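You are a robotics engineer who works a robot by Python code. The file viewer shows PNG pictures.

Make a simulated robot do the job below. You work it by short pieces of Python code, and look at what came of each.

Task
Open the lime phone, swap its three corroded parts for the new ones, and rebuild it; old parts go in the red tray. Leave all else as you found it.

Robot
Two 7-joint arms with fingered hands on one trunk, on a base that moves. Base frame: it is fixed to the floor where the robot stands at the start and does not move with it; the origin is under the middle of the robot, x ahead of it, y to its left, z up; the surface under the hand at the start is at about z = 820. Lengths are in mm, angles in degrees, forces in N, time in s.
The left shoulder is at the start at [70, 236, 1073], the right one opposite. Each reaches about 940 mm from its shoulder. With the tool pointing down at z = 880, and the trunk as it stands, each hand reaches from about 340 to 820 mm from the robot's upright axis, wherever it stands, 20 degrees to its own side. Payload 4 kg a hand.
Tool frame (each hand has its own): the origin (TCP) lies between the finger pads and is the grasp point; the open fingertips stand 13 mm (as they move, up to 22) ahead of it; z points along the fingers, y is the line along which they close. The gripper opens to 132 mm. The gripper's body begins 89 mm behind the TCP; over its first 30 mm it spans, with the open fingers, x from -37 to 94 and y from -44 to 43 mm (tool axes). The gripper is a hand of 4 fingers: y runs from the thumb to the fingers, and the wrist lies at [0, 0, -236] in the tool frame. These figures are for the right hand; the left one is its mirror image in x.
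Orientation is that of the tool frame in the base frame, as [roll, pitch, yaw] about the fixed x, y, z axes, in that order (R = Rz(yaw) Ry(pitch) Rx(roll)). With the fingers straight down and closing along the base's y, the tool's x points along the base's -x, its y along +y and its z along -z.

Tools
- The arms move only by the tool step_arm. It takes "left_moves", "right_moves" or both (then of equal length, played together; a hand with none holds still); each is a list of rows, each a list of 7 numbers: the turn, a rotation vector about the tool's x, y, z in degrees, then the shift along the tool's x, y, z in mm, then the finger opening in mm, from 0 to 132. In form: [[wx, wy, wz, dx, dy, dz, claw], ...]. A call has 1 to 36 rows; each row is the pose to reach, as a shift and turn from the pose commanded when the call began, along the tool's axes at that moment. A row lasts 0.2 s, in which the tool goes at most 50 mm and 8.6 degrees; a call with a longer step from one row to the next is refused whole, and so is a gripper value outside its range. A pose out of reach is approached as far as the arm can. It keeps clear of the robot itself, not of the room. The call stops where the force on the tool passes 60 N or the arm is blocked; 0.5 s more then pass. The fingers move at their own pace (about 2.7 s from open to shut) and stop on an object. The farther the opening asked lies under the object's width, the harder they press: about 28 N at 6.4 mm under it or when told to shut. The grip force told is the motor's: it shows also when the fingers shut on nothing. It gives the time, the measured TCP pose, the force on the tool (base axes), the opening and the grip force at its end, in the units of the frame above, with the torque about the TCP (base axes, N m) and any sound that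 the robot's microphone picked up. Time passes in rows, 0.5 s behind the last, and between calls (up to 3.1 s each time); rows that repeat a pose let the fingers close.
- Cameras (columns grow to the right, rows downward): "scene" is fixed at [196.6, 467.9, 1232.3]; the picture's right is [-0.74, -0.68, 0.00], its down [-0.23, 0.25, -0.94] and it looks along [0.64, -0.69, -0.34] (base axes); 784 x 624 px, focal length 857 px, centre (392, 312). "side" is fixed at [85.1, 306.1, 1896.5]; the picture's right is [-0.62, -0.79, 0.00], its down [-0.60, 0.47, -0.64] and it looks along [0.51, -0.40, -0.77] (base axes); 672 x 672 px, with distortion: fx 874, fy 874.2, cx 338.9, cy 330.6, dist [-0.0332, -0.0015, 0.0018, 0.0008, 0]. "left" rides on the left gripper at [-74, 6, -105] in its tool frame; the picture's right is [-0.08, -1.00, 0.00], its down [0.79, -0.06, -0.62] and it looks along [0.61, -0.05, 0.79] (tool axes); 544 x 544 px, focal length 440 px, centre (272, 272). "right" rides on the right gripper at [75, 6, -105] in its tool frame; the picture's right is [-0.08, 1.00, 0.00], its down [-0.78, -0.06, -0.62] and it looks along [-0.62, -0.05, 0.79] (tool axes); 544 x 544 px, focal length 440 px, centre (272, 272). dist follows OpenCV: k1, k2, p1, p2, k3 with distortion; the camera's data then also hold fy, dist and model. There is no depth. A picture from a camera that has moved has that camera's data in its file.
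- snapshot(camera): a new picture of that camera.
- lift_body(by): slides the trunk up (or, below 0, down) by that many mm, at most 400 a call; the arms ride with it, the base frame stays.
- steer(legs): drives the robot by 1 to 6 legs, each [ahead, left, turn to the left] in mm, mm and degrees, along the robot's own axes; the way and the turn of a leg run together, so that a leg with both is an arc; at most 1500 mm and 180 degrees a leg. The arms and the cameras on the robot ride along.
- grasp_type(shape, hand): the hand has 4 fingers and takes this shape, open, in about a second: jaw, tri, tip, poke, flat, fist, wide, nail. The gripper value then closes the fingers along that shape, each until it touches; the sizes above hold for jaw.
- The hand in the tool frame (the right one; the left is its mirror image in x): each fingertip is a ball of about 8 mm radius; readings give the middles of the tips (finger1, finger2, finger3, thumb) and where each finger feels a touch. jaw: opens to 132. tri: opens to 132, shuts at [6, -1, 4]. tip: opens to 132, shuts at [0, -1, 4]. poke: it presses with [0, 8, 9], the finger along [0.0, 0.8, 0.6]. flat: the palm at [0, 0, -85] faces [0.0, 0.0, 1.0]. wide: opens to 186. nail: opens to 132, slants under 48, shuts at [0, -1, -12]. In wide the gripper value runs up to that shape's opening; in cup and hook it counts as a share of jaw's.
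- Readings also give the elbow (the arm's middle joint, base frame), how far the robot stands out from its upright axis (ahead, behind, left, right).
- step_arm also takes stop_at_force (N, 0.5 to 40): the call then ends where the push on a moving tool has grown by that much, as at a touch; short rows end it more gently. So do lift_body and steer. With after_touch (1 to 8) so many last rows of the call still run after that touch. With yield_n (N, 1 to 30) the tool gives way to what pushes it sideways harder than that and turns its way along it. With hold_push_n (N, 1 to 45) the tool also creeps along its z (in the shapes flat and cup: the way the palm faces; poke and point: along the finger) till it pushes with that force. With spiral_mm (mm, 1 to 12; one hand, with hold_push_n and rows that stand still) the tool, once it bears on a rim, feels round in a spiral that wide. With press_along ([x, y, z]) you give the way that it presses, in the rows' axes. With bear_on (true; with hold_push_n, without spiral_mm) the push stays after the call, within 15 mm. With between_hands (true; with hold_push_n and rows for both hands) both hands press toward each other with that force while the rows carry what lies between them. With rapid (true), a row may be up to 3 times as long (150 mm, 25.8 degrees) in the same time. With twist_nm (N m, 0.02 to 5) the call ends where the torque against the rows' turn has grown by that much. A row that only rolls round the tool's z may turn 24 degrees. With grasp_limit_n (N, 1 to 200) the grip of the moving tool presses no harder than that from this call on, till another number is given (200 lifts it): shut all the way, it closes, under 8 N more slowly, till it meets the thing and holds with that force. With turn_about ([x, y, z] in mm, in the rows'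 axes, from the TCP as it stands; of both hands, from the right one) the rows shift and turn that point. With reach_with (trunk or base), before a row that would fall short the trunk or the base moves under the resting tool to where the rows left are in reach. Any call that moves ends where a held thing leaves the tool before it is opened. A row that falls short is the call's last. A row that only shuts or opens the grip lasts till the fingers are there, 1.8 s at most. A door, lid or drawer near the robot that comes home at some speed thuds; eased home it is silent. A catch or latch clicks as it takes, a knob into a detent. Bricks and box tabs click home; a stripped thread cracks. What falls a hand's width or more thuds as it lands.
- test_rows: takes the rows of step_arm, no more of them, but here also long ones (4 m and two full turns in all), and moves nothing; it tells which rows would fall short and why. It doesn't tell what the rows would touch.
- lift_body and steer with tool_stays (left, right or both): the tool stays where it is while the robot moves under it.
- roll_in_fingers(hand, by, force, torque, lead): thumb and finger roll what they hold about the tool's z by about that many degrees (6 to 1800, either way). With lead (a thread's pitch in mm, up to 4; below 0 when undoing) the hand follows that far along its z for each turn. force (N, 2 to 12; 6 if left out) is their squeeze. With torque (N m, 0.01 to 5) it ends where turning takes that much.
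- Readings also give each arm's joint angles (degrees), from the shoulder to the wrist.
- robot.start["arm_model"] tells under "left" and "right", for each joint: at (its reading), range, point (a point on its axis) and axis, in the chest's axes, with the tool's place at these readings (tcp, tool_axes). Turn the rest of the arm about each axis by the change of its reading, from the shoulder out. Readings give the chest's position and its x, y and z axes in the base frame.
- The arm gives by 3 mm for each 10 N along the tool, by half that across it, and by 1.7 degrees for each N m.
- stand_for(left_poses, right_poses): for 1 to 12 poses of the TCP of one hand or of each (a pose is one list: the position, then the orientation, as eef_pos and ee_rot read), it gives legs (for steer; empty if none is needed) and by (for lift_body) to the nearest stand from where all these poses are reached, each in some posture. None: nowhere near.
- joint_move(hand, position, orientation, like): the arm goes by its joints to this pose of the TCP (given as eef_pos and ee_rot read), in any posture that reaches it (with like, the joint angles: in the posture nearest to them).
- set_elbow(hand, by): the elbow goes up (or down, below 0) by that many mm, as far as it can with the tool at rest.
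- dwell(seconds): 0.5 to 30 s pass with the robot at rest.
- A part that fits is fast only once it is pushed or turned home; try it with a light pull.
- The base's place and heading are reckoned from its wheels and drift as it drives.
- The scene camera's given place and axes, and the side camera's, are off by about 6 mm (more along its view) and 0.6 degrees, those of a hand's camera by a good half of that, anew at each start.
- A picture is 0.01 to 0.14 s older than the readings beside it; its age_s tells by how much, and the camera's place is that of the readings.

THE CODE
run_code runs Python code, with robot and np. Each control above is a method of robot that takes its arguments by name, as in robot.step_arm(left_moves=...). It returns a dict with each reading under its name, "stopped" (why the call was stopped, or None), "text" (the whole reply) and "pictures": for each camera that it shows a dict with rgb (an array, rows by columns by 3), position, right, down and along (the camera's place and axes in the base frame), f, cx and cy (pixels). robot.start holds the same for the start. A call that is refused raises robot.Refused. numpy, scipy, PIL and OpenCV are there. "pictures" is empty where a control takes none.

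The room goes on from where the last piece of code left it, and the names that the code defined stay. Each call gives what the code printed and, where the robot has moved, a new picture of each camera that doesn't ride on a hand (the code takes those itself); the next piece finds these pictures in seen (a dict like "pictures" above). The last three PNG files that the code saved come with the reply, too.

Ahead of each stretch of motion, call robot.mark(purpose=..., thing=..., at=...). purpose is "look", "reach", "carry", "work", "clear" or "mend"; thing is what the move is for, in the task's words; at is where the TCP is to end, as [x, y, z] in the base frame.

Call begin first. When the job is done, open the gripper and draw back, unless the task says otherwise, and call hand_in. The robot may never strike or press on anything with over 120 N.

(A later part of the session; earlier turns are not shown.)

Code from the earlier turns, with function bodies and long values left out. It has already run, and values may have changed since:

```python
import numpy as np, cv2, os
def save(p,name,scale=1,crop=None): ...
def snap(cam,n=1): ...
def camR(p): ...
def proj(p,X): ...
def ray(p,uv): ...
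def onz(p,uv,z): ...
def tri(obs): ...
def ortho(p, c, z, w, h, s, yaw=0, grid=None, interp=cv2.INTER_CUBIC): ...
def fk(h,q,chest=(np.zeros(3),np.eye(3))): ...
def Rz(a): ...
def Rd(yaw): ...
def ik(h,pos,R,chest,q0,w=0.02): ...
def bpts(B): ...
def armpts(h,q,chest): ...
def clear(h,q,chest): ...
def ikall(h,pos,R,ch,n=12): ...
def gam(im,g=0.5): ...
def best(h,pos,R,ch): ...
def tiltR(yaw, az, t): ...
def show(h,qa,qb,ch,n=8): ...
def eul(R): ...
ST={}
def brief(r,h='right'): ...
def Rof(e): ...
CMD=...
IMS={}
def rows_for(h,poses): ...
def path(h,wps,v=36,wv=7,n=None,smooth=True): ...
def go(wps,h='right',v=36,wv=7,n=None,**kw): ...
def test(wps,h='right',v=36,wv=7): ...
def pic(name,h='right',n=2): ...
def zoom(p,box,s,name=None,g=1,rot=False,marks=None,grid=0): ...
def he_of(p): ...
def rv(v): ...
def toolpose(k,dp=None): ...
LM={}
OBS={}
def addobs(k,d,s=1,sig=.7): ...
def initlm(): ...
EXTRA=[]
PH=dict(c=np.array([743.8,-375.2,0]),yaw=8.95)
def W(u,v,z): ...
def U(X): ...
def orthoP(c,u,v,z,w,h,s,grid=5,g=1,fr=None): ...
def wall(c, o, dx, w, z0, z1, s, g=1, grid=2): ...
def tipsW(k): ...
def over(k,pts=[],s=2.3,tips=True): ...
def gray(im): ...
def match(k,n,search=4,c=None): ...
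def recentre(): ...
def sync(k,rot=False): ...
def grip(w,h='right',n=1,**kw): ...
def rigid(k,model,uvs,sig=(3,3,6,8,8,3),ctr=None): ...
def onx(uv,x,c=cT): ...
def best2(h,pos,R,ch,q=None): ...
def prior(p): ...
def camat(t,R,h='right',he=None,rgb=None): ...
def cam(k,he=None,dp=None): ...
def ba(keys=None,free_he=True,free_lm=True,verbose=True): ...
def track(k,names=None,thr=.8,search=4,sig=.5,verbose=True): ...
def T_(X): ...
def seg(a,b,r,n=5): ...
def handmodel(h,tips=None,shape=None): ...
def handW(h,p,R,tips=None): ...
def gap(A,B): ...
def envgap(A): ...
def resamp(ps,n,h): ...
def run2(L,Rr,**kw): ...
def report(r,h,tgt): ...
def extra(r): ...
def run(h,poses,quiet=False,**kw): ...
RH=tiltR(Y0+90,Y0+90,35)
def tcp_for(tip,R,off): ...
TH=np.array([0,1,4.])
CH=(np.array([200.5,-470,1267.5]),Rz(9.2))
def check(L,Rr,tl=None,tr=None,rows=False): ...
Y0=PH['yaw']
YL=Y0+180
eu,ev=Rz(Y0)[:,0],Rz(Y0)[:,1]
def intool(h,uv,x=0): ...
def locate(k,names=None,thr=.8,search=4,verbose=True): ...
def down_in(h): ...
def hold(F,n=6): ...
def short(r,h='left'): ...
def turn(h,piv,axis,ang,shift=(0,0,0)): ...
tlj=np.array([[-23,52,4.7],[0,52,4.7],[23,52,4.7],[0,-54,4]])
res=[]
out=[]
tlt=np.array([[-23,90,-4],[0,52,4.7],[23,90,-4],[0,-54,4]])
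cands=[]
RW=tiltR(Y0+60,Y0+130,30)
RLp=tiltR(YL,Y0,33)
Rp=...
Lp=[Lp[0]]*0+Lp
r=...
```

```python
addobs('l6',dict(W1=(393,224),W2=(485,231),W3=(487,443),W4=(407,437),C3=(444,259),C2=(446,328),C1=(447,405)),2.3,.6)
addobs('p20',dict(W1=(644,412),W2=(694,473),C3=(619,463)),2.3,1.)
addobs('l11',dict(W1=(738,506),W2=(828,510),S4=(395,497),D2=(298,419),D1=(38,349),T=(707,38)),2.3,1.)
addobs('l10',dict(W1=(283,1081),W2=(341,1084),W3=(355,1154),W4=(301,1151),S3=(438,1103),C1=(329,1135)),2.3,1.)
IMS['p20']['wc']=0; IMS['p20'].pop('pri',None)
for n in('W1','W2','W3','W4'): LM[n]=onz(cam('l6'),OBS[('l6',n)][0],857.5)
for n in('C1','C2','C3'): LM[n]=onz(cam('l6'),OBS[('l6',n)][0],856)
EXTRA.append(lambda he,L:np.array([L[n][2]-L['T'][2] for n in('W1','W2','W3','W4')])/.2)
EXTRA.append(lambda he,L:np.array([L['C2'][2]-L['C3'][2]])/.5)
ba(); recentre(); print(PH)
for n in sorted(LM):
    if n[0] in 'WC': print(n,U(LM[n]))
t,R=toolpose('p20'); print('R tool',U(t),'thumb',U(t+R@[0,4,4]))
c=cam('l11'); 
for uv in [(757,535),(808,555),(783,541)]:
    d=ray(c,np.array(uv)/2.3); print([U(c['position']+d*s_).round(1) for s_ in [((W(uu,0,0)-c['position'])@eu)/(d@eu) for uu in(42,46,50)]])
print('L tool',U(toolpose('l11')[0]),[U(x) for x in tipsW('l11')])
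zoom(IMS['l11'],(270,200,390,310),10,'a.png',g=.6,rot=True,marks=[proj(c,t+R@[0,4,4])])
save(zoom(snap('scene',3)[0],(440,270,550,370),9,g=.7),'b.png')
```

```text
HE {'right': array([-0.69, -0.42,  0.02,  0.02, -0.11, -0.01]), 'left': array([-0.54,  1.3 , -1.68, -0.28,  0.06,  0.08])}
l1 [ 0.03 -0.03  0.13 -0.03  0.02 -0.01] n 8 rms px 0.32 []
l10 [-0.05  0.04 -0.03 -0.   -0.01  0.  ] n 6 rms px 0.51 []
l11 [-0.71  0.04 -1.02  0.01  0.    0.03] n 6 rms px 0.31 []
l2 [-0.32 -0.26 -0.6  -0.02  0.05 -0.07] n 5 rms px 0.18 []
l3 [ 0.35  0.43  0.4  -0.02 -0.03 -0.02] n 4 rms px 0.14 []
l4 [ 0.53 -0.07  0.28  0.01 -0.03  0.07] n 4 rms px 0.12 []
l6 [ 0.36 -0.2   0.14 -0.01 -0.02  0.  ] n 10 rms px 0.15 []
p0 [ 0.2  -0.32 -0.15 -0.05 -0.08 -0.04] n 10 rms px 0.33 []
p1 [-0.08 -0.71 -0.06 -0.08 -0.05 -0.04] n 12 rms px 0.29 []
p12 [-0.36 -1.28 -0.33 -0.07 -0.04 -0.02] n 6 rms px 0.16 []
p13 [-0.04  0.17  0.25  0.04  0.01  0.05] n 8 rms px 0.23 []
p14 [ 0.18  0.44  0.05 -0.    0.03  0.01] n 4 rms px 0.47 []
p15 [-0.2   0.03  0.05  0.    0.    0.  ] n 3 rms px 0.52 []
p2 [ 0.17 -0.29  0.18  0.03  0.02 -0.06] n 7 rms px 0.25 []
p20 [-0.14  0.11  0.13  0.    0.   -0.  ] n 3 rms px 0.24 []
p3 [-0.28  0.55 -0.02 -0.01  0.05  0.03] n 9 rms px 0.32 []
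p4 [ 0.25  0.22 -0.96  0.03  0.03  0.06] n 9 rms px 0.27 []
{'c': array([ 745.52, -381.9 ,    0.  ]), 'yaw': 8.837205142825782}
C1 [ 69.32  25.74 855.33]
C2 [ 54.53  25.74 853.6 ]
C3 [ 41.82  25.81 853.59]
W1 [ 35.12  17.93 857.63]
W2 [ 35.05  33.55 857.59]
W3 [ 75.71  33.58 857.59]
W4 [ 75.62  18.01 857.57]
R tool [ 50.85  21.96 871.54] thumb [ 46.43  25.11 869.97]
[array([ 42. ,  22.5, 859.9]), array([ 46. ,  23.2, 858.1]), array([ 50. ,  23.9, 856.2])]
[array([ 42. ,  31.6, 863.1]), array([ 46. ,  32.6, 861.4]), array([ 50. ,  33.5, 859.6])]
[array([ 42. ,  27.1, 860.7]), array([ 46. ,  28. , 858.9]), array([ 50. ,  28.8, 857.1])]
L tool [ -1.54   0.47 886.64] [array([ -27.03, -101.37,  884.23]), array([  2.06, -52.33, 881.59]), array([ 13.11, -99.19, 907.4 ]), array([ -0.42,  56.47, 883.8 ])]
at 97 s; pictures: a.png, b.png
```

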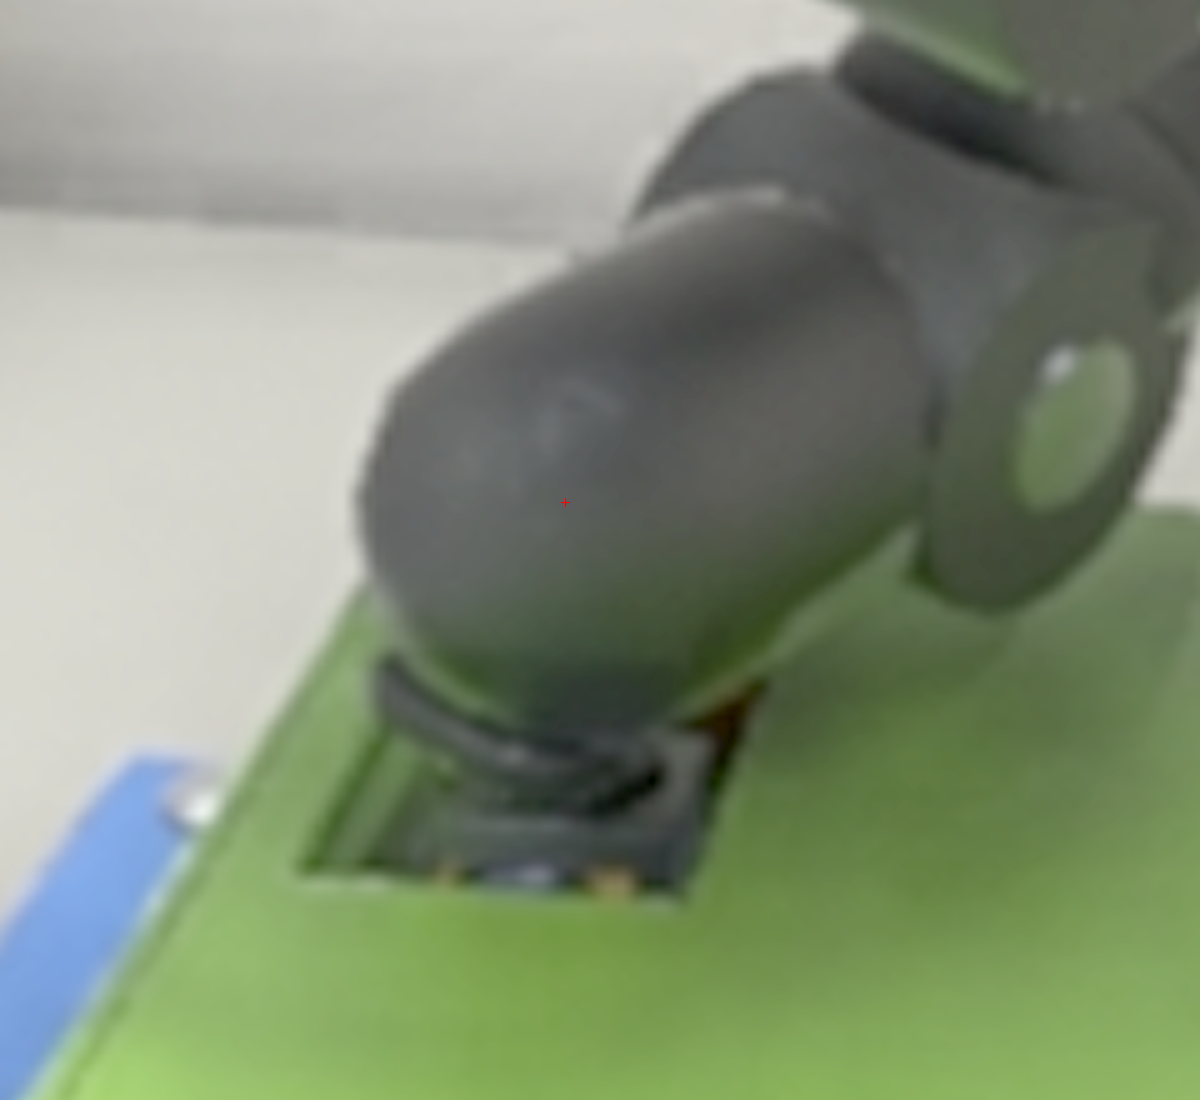

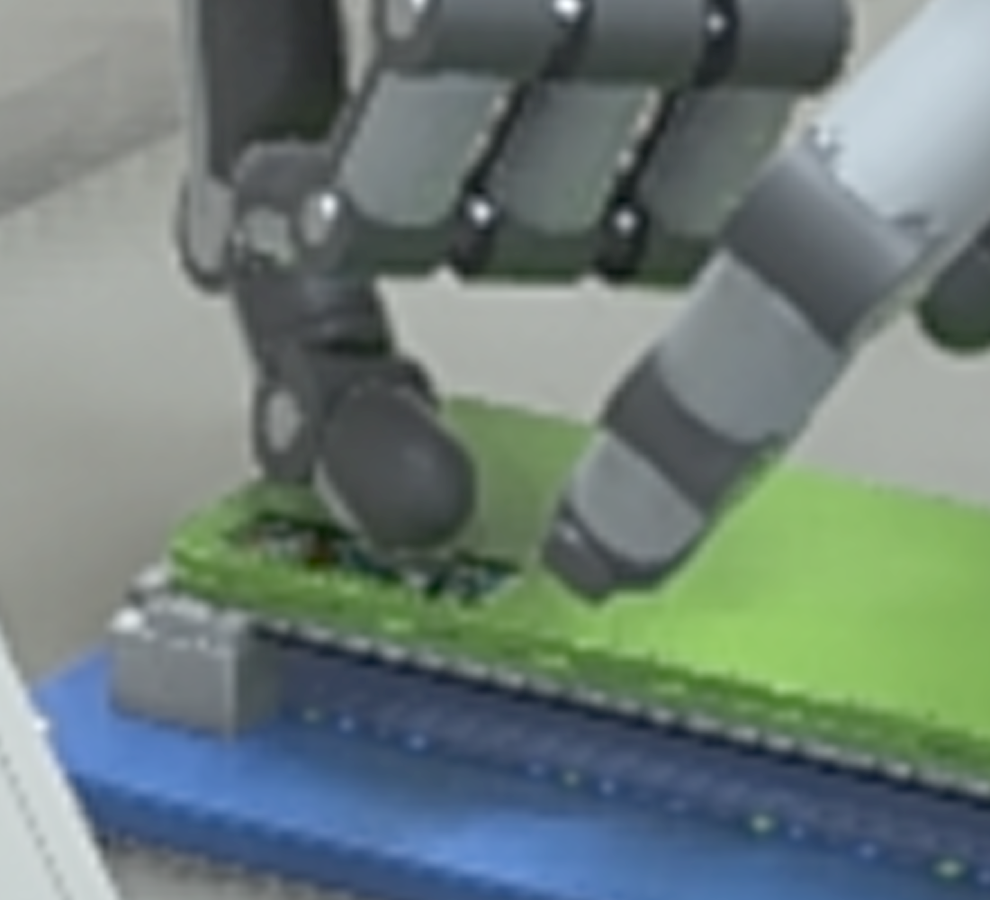

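```python
sync('p20'); sync('l11')
uL=6; pL=tcp_for(W(uL,0,854.5),RLp,(0,0,4.5)); A=handW('left',pL,RLp,tlt); out=[]
for shape in('jaw',):
 for yaw in (180,195,210,240,270):
  for w in (50,70):
    tr=np.array([[23,w/2+8,4.7],[0,w/2+8,4.7],[-23,w/2+8,4.7],[0,-w/2-10,4]])
    for az,t in [(0,0),(90,10),(90,20),(135,12),(135,20),(180,12)]:
        R=tiltR(Y0+yaw,Y0+az,t); p=tcp_for(W(54,25.8,864),R,tr[3]); B=handW('right',p,R,tr)
        F=np.array([U(p+R@x) for x in tr[:3]]); d=np.maximum(np.abs(F[:,0])-83,np.abs(F[:,1])-39).min()-9
        if d>4 and F[:,2].min()>846: out.append((gap(A,B),envgap(B),d,yaw,w,az,t,p,R))
out.sort(key=lambda a:-a[0]); n=0
for a in out:
    q,e=best2('right',a[7],a[8],CH)
    if e<1: print(np.round(a[:7]),q.round(),round(clear('right',q,CH))); n+=1
    if n>12: break
```

```text
sync [-1.58 -1.44 -6.05] [ 0.    0.16 -0.01]
sync [ 0.63  0.57 -2.13] [-0.08  0.15  0.12]
[ 37.  90.   6. 210.  70.  90.  10.] [  88.    6. -108.   57.  -65.   14. -156.] 105
[ 37.  54.   8. 240.  50. 135.  12.] [  88.  -13. -133.   27.  -63.   48.  171.] 89
[ 37.  58.  27. 240.  70.  90.  10.] [ 83.   1. -97.  42. -73.   8. 163.] 85
[ 37.  49.  30. 270.  50.  90.  20.] [  87.    7. -107.   55.  -57.   20.  144.] 93
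[ 37.  15.  29. 270.  50. 135.  12.] [  91.  -15. -143.   33.  -48.   54.  157.] 72
[ 37.  -1.  50. 270.  70.   0.   0.] [  89.  -19. -133.   27.  -66.   37.  145.] 57
[ 37.  22.  50. 270.  70.  90.  10.] [  88.   -5. -113.   41.  -65.   22.  141.] 75
[ 37.  46.  50. 270.  70.  90.  20.] [  86.    5. -108.   51.  -58.   22.  142.] 92
[ 37.  25.  30. 270.  50.  90.  10.] [  90.   -2. -116.   48.  -61.   23.  147.] 75
[ 36.  38.  27. 240.  70.   0.   0.] [  86.  -12. -113.   30.  -76.   17.  165.] 80
[ 36.  51.   9. 240.  50.  90.  10.] [  86.    2. -105.   50.  -68.   14.  171.] 93
[ 36.   4.  30. 270.  50.   0.   0.] [  88.  -16. -122.   30.  -71.   26.  141.] 58
[ 35.  31.   9. 240.  50.   0.   0.] [ 82. -11. -93.  27. -82.  -2. 158.] 75
at 97 s; pictures: none, as the robot has not moved
```

```python
RW=tiltR(Y0+210,Y0+100,10); thW=np.array([0,-45,4.])
pW=tcp_for(W(54,25.8,880),RW,thW); print(U(pW))
Rp=path('right',[(W(62,10,895),tiltR(Y0+80,Y0+125,26)),(W(80,-10,905),tiltR(Y0+150,Y0+110,15)),(pW+[0,0,15],RW)],v=20,wv=8.3)
if check([],Rp,rows=True):
    robot.mark(purpose='reach',thing='phone body in the camera window, to hold it down',at=(pW-[0,0,17]).tolist())
    r=run('right',Rp)
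    r=robot.grasp_type(shape='jaw',hand='right'); ST.update({k:v for k,v in r.items() if k not in('pictures','text')}); CMD['right']['w']=132.
    r=run('right',[(pW+[0,0,10],RW,70),(pW+[0,0,5],RW,70),(pW,RW,70),(pW,RW,70)]); print(r['right_fingertips'])
    pic('l12','left'); pic('p21'); save(over('l12',list(LM.values())),'a.png'); save(over('p21',list(LM.values())),'b.png')
```

```text
[ 76.49 -13.23 876.6 ]
rows 21 hand gap min 25 end 48 env L 66 R 86
['every row is in reach']
R t 101.8 U [ 74.9 -11.9 893.4] err [-1.7  1.1  1.8] [ 0.1  0.1 -0.3] F [-0.2, 1.3, 0.1] M [-0.01, 0.01, 0.0] w 0.0 g 0.0 q [102, 3, -130, 66, -46, 31, -137] clr 115
R t 104.0 U [ 76.9 -11.1 877.1] err [0.1 2.1 0.5] [ 0.1  0.1 -0.3] F [0.5, -0.7, 0.1] M [0.0, -0.03, 0.0] w 81.0 g 2.4 q [100, 2, -131, 65, -45, 30, -137] clr 114
[[22.5, 45.9, 4.9], [-0.4, 44.1, 4.8], [-23.0, 44.9, 4.7], [0.5, -51.6, 3.6]]
at 104 s; pictures: scene, side, a.png, b.png
```

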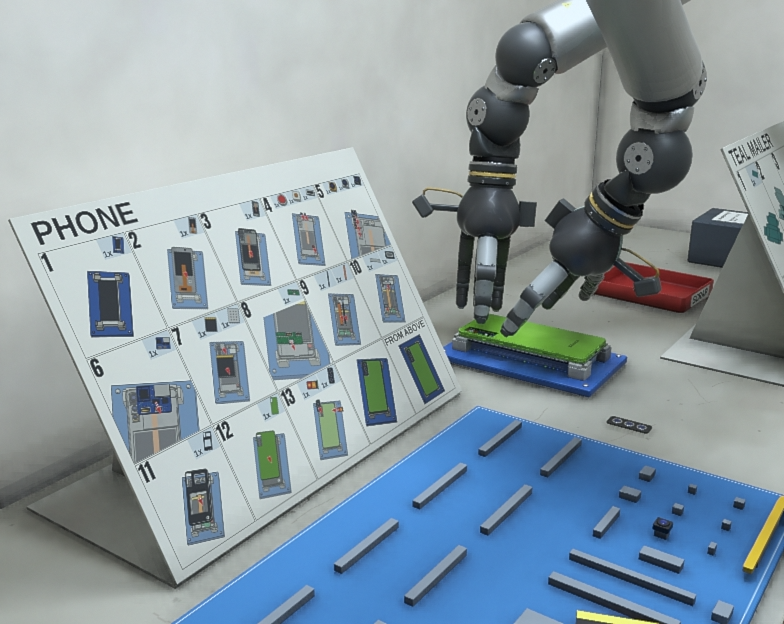

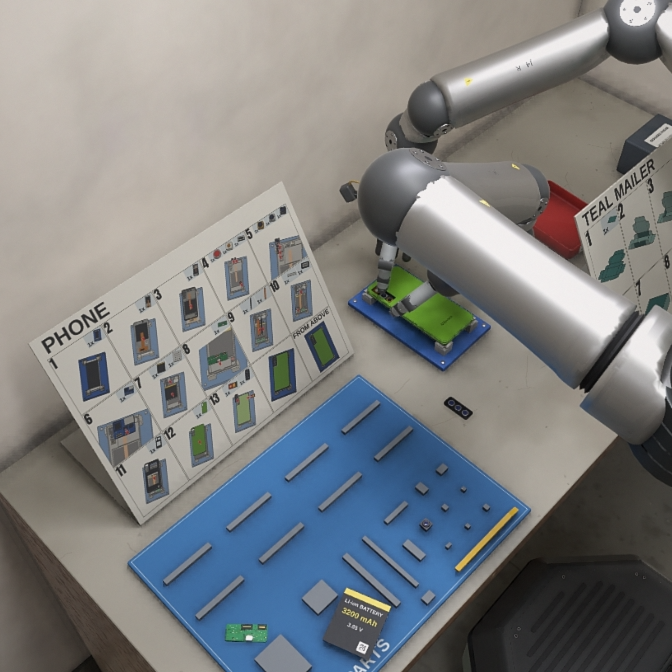

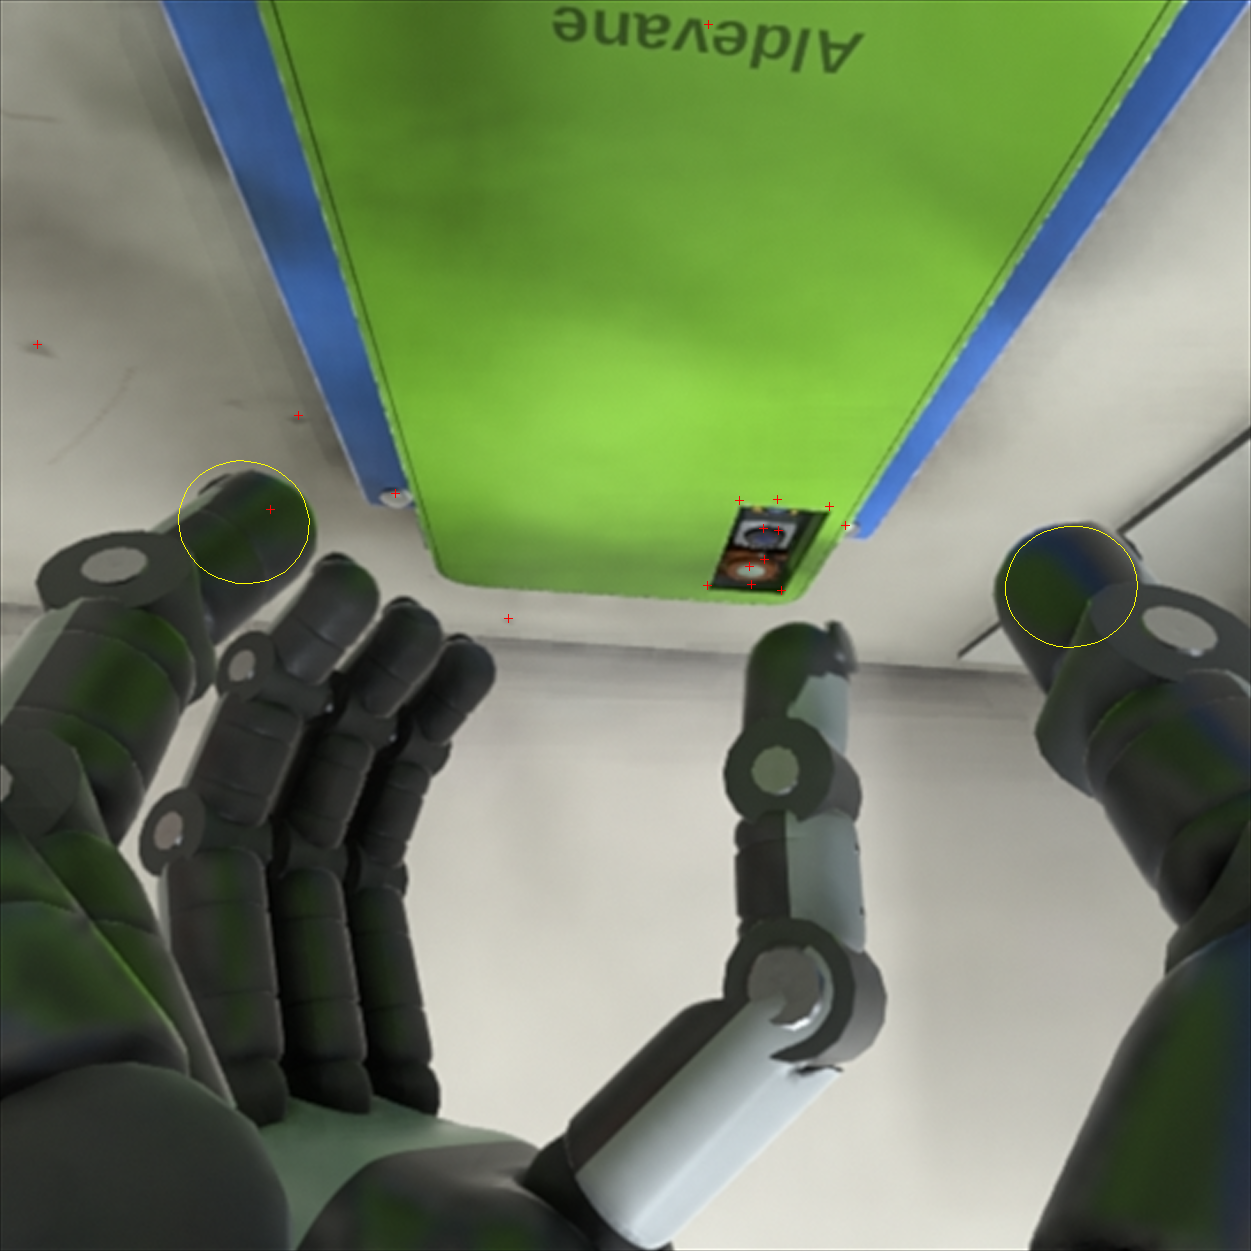

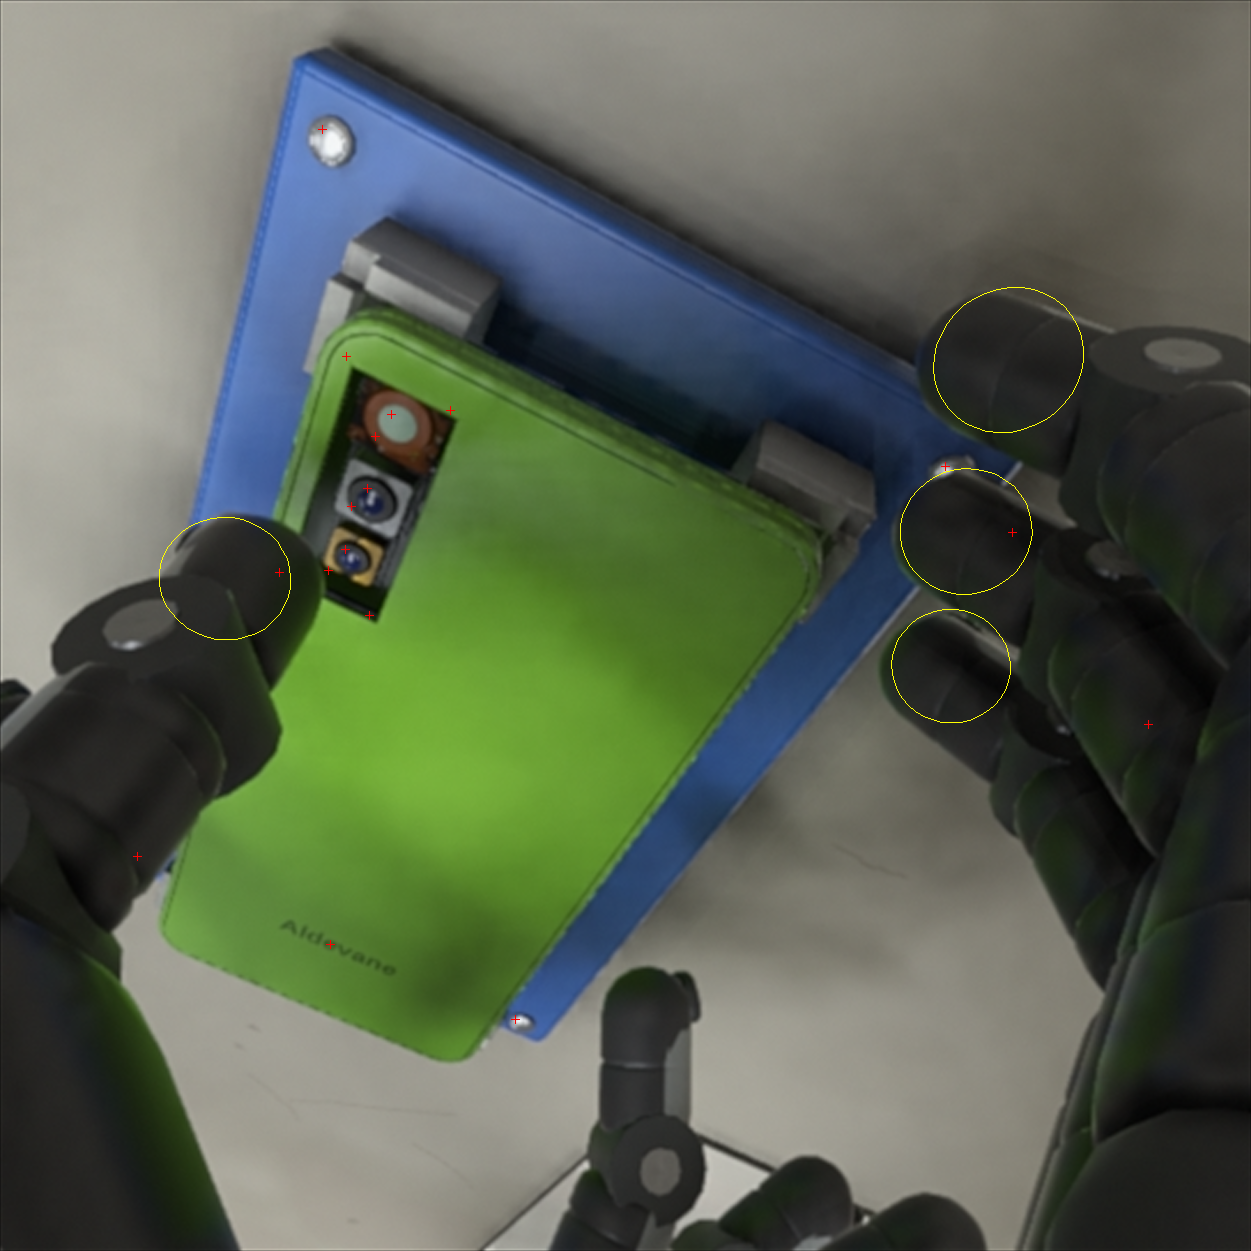

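```python
addobs('p21',dict(W1=(378,623),W3=(354,367),W4=(457,418),C1=(397,424),C2=(371,497),C3=(353,556),S3=(331,140),S2=(521,1022),T=(338,949)),2.3,.8)
addobs('l12',dict(W1=(738,506),W2=(828,510),W3=(783,593),W4=(708,589),C1=(750,570),C2=(764,537),S4=(395,497),D2=(298,419),D1=(38,349),T=(707,38)),2.3,1.)
ba(verbose=False); recentre(); Y0=PH['yaw']; YL=Y0+180
for n in sorted(LM):
    if n[0] in 'WC': print(n,U(LM[n]))
sync('p21')
trp=np.array([[22.8,10,-32],[0,9.5,-30],[-23,9.6,-32],[0,4.2,4.3]])
for yaw in (210,225,235):
  for az,t in [(100,10),(120,12),(135,15),(135,20),(150,15)]:
    R=tiltR(Y0+yaw,Y0+az,t); p=tcp_for(W(54,25.8,867),R,trp[3]); B=handW('right',p,R,trp); q,e=best2('right',p,R,CH,ST['right_joint angles'])
    print(yaw,az,t,'gap',round(gap(A,B)),'env',round(envgap(B)),'e',round(e),q.round())
```

```text
C1 [ 69.06  25.92 855.54]
C2 [ 54.33  26.03 854.09]
C3 [ 41.8   25.85 853.64]
W1 [ 35.06  17.89 857.7 ]
W2 [ 34.99  33.54 857.6 ]
W3 [ 75.44  33.68 857.65]
W4 [ 75.54  18.17 857.61]
sync [0.29 2.25 0.35] [ 0.1   0.13 -0.36]
210 100 10 gap 3 env 63 e 0 [  95.    1. -121.   63.  -56.   24. -142.]
210 120 12 gap 13 env 66 e 0 [  94.   -2. -121.   55.  -58.   31. -146.]
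210 135 15 gap 23 env 70 e 0 [  93.   -6. -128.   47.  -57.   42. -147.]
210 135 20 gap 33 env 75 e 0 [  91.   -7. -129.   41.  -57.   49. -151.]
210 150 15 gap 27 env 66 e 0 [  93.  -13. -137.   39.  -57.   52. -147.]
225 100 10 gap 15 env 45 e 0 [  98.    0. -126.   65.  -50.   27. -153.]
225 120 12 gap 24 env 46 e 0 [  95.   -2. -124.   57.  -55.   32. -158.]
225 135 15 gap 33 env 49 e 0 [  94.   -6. -129.   48.  -56.   42. -161.]
225 135 20 gap 37 env 58 e 0 [  91.   -7. -129.   42.  -58.   49. -166.]
225 150 15 gap 36 env 45 e 0 [  93.  -13. -136.   39.  -58.   52. -163.]
235 100 10 gap 15 env 37 e 0 [  98.    0. -126.   65.  -50.   26. -163.]
235 120 12 gap 25 env 36 e 0 [  95.   -2. -124.   57.  -55.   32. -168.]
235 135 15 gap 35 env 37 e 0 [  94.   -6. -129.   49.  -55.   43. -171.]
235 135 20 gap 37 env 46 e 0 [  93.   -6. -132.   45.  -52.   50. -171.]
235 150 15 gap 36 env 32 e 0 [  93.  -12. -137.   41.  -56.   52. -171.]
at 104 s; pictures: none, as the robot has not moved
```

```python
def shape(s,h):
    r=robot.grasp_type(shape=s,hand=h); ST.update({k:v for k,v in r.items() if k not in('pictures','text')}); CMD[h]['w']=0. if s=='poke' else 132.; return r
RW=tiltR(Y0+222,Y0+130,15); eu,ev=Rz(Y0)[:,0],Rz(Y0)[:,1]
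robot.mark(purpose='reach',thing='phone body in the camera window, to hold it down',at=tcp_for(W(54,25.8,867),RW,trp[3]).tolist())
r=go([(tcp_for(W(66,10,895),RW,trp[3]),RW)],v=12,wv=6,quiet=True)
r=shape('poke','right'); print(r['right_fingertips'])
RLp=tiltR(YL,Y0,33)
Rp=path('right',[(tcp_for(W(54,25.9,875),RW,trp[3]),RW)],v=7)
Lp=path('left',[(tcp_for(W(4,0,854.8),RLp,(0,-0.5,4.5)),RLp,88)],v=8)
if check(Lp,Rp):
    r=run2(Lp,Rp); print(r['left_fingertips'],r['right_fingertips'])
    pic('l13','left'); pic('p22'); save(over('l13',list(LM.values())),'a.png'); save(over('p22',list(LM.values())),'b.png')
```

```text
[[23.3, 8.1, -29.6], [0.2, 10.0, -32.1], [-22.9, 9.0, -28.4], [0.0, 4.7, 3.5]]
rows 7 hand gap min 32 end 32 env L 66 R 53
L t 109.3 U [  2.8  -0.5 860. ] err [1.2 0.2 1.4] [-0.1  0.2  0.1] F [-0.3, 0.1, 0.2] M [-0.01, 0.01, 0.01] w 89.1 g 0.0 q [98, 2, -123, 102, -60, -31, 98] clr 57
R t 109.3 U [ 50.9  26.1 880.5] err [-0.7 -2.1  0.3] [ 0.   0.2 -0.4] F [0.2, 0.0, 0.1] M [-0.03, 0.03, -0.01] w 0.1 g 0.0 q [100, -3, -133, 59, -44, 42, -146] clr 83
[[-23.1, 100.6, -10.7], [0.1, 52.0, 6.3], [23.5, 102.8, -11.9], [0.1, -54.6, 4.2]] [[23.1, 11.2, -33.2], [-0.1, 10.9, -33.5], [-23.5, 11.6, -33.1], [0.0, 0.5, 3.6]]
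at 109 s; pictures: scene, side, a.png, b.png
```

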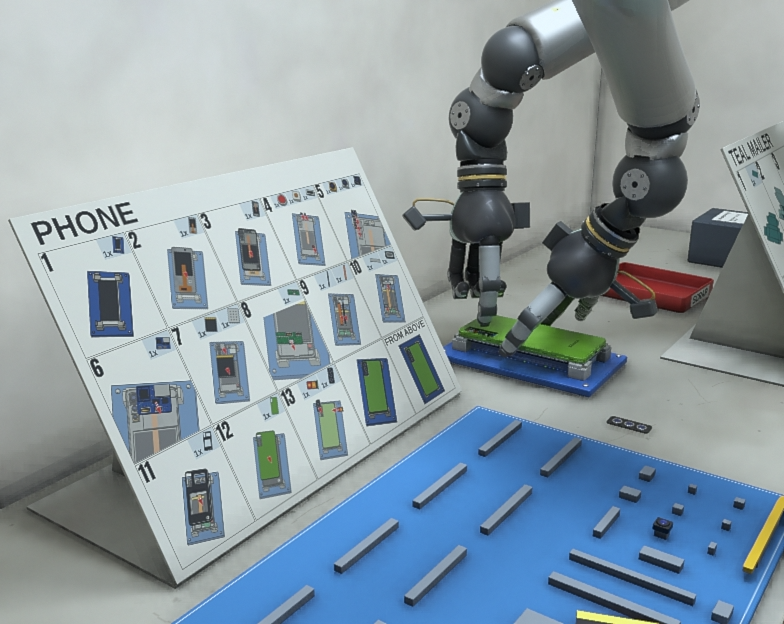

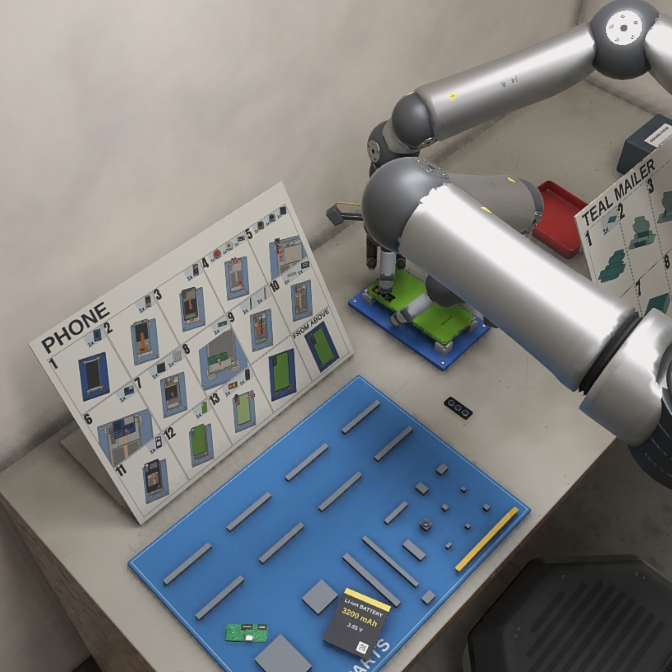

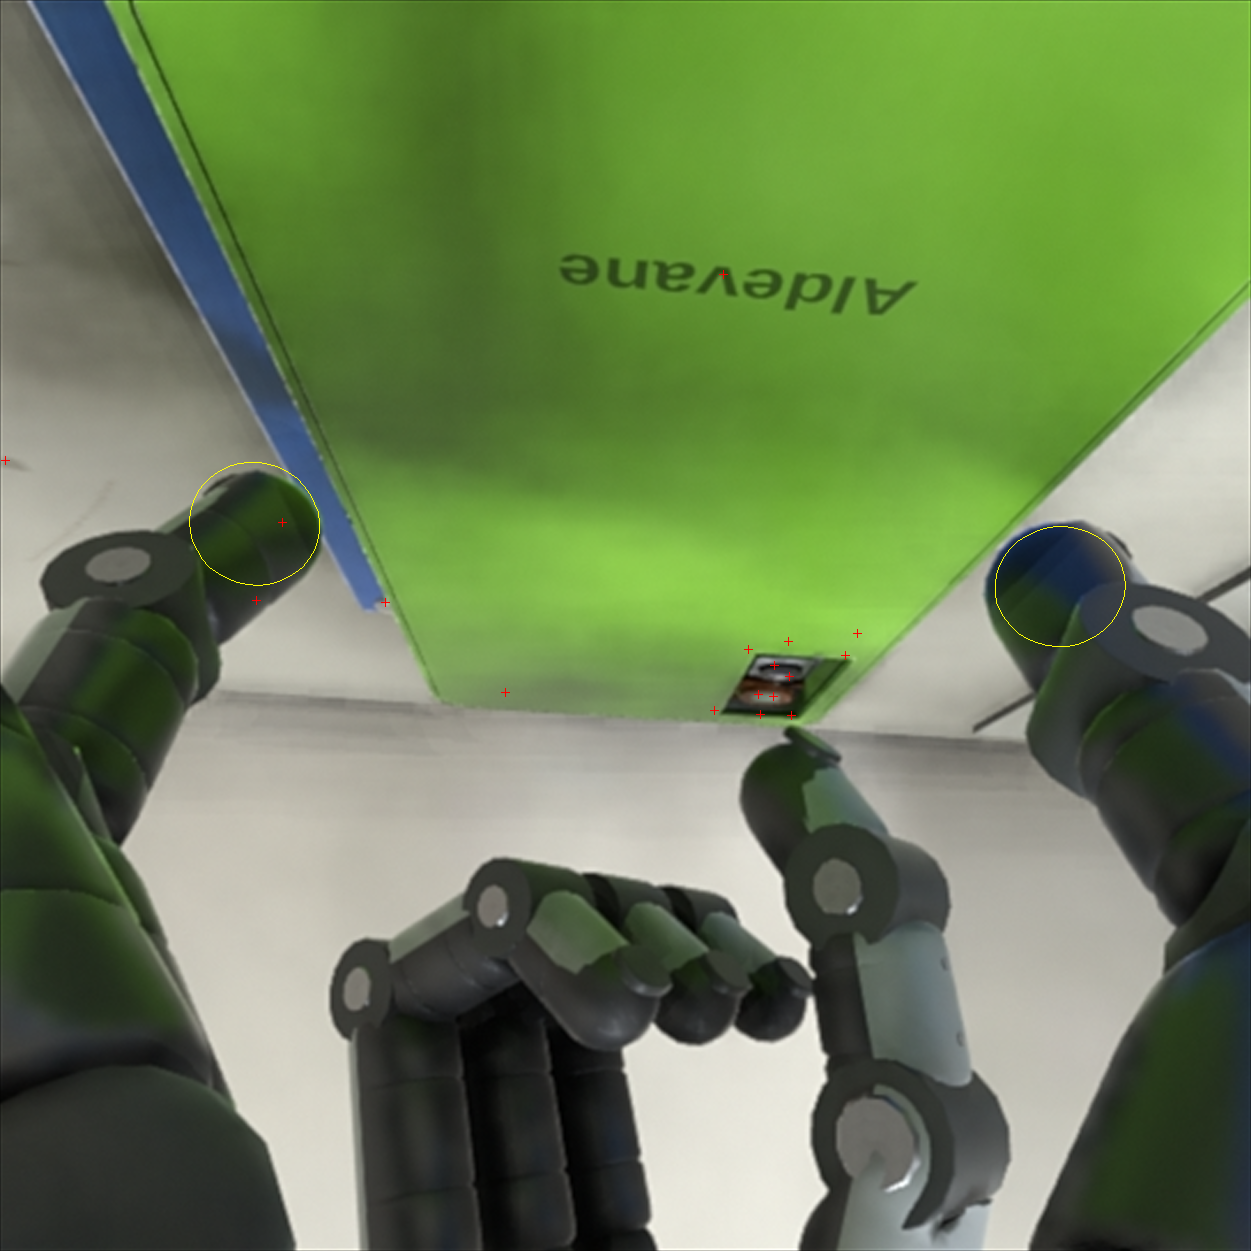

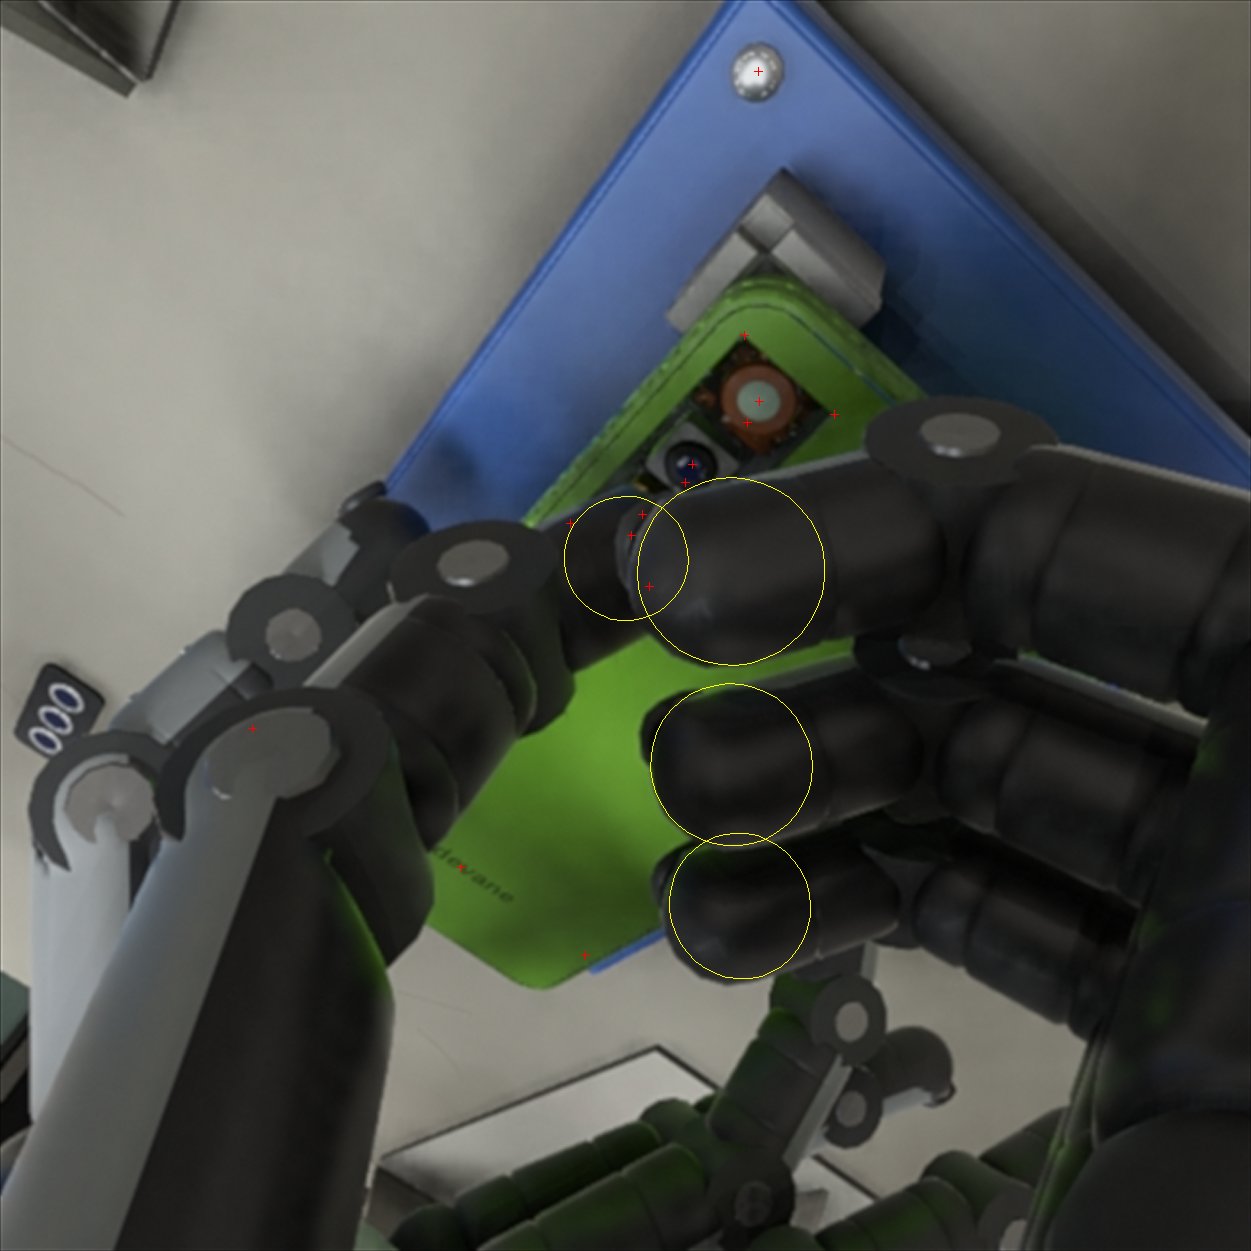

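```python
addobs('l13',dict(W1=(752,654),W2=(850,659),W3=(796,718),W4=(720,714),T=(731,285),D1=(12,465)),2.3,1.)
addobs('p22',dict(S3=(757,72),W3=(744,338),W4=(831,414),C1=(758,401),C2=(690,464)),2.3,.8)
ba(['l13','p22'],False,False)
t,R=toolpose('p22'); print('R tool',U(t),'ball',U(t+R@[0,4,4]),'nail?',U(t+R@[0,4,16]))
c=cam('l13')
for uv in [(789,727),(806,728),(784,795)]:
    d=ray(c,np.array(uv)/2.3); print([U(c['position']+d*s_).round(1) for s_ in [((W(uu,0,0)-c['position'])@eu)/(d@eu) for uu in(48,52,56)]])
print('L tool',U(toolpose('l13')[0]),[U(x) for x in tipsW('l13')])
zoom(IMS['l13'],(290,270,400,380),10,'a.png',g=.6,rot=True,marks=[proj(c,t+R@[0,4,4]),proj(c,W(54,25.9,854.5)),proj(c,W(54,25.9,862))])
```

```text
l13 [-0.4  -0.84 -0.47  0.01 -0.01 -0.09] n 6 rms px 0.48 []
p22 [ 0.23 -0.1   0.11 -0.   -0.    0.02] n 5 rms px 0.56 []
R tool [ 51.17  27.4  880.53] ball [ 53.07  25.32 875.62] nail? [ 51.06  27.73 864.04]
[array([ 48. ,  26.4, 866.2]), array([ 52. ,  27.3, 865.2]), array([ 56. ,  28.2, 864.2])]
[array([ 48. ,  29.4, 866.2]), array([ 52. ,  30.3, 865.2]), array([ 56. ,  31.2, 864.2])]
[array([ 48. ,  25.5, 877.9]), array([ 52. ,  26.4, 877.2]), array([ 56. ,  27.2, 876.5])]
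L tool [  1.34  -1.22 859.25] [array([ -23.88, -101.82,  855.81]), array([  4.84, -53.22, 854.07]), array([  14.61, -103.99,  882.11]), array([  3.71,  53.38, 855.72])]
at 109 s; pictures: a.png
```

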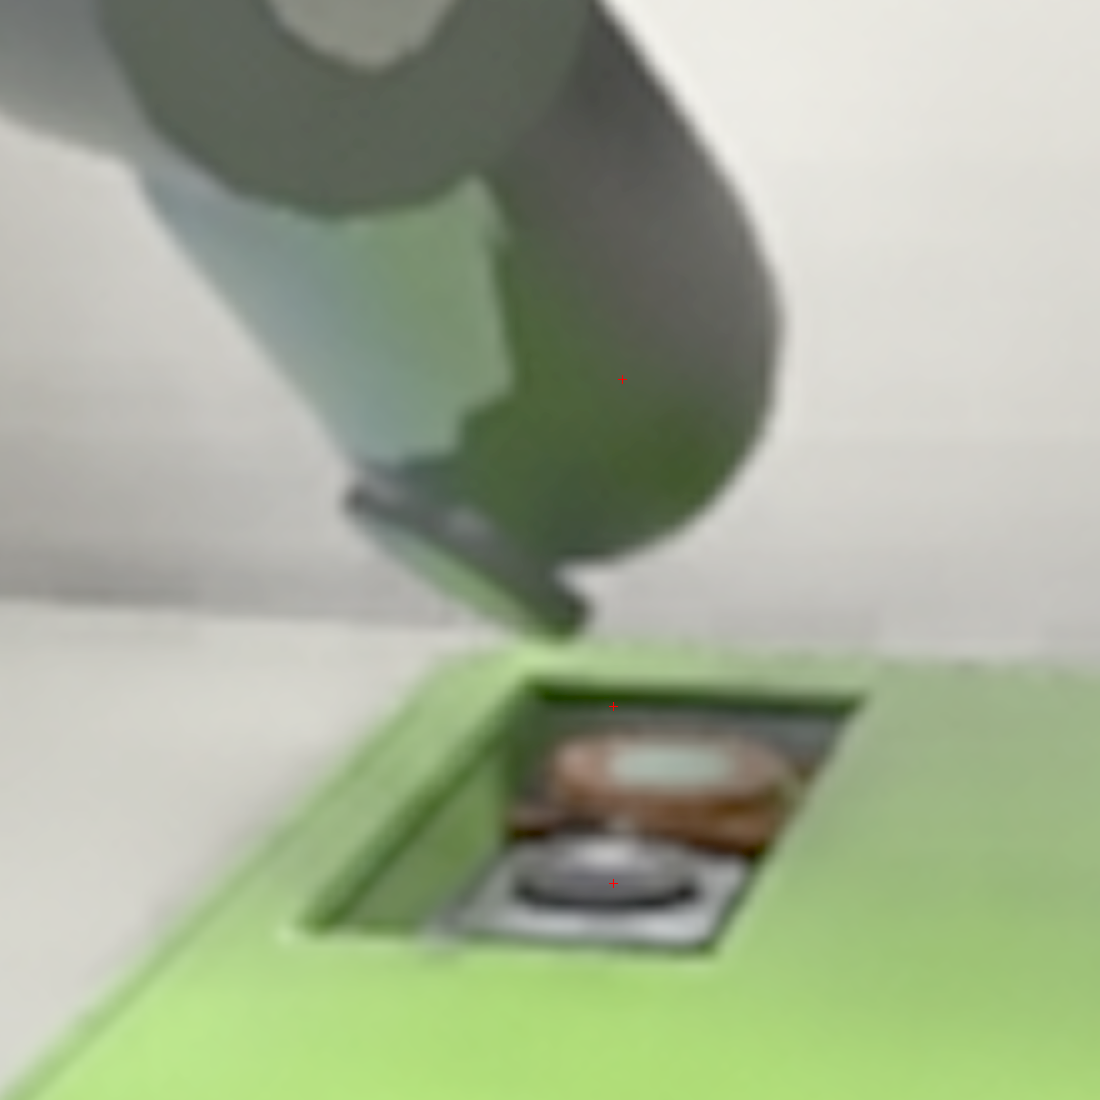

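```python
sync('p22'); sync('l13')
c=CMD['right']; cl=CMD['left']
Rp=path('right',[(c['p']+2.6*eu-2.0*ev-[0,0,4],RW),(c['p']+2.6*eu-2.0*ev-[0,0,8.5],RW)],n=4)
Lp=path('left',[(cl['p']+0.9*ev-[0,0,.4],RLp,84)],n=4)
r=run2(Lp,Rp)
pic('l14','left'); a=zoom(IMS['l14'],(290,250,400,360),7,g=.6,rot=True)
robot.mark(purpose='work',thing='phone body, held down through the camera window',at=(CMD['right']['p']-[0,0,4]).tolist())
r=hold(20,8)
pic('l15','left'); pic('p23'); b=zoom(IMS['l15'],(290,250,400,360),7,g=.6,rot=True)
save(np.hstack([a,b]),'a.png'); save(over('p23',list(LM.values())),'b.png')
```

```text
sync [-0.72 -0.78  0.29] [ 0.05  0.13 -0.26]
sync [-0.1  -0.74  0.68] [-0.08  0.12 -0.01]
L t 110.7 U [  2.3   1.6 858.3] err [ 0.7  2.1 -0.6] [-0.1  0.2  0.1] F [1.2, -0.5, -0.2] M [0.01, 0.0, 0.0] w 84.9 g 0.0 q [98, 3, -123, 102, -60, -31, 97] clr 59
R t 110.7 U [ 52.1  25.8 872.7] err [-1.7  0.1  0.7] [ 0.   0.2 -0.4] F [0.0, -0.6, -0.7] M [0.02, -0.01, 0.02] w 0.1 g 0.1 q [99, -3, -134, 58, -43, 43, -147] clr 83
R t 112.6 U [ 52.6  26.7 869.1] err [-1.4  1.1 -2.9] [ 0.4  0.1 -0.3] F [-3.0, 0.1, 21.7] M [-0.03, 0.05, -0.02] w 0.1 g 0.0 q [98, -3, -135, 57, -43, 43, -147] clr 81
   >> left_mean force: [-0.02, 0.02, -0.13]
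   >> right_mean force: [-2.28, 0.0, 16.9]
   >> right_still pressing with: 20
   >> right_touch: [-, -, -, [-0.7, 3.4, 14.8]]
at 113 s; pictures: scene, side, a.png, b.png
```

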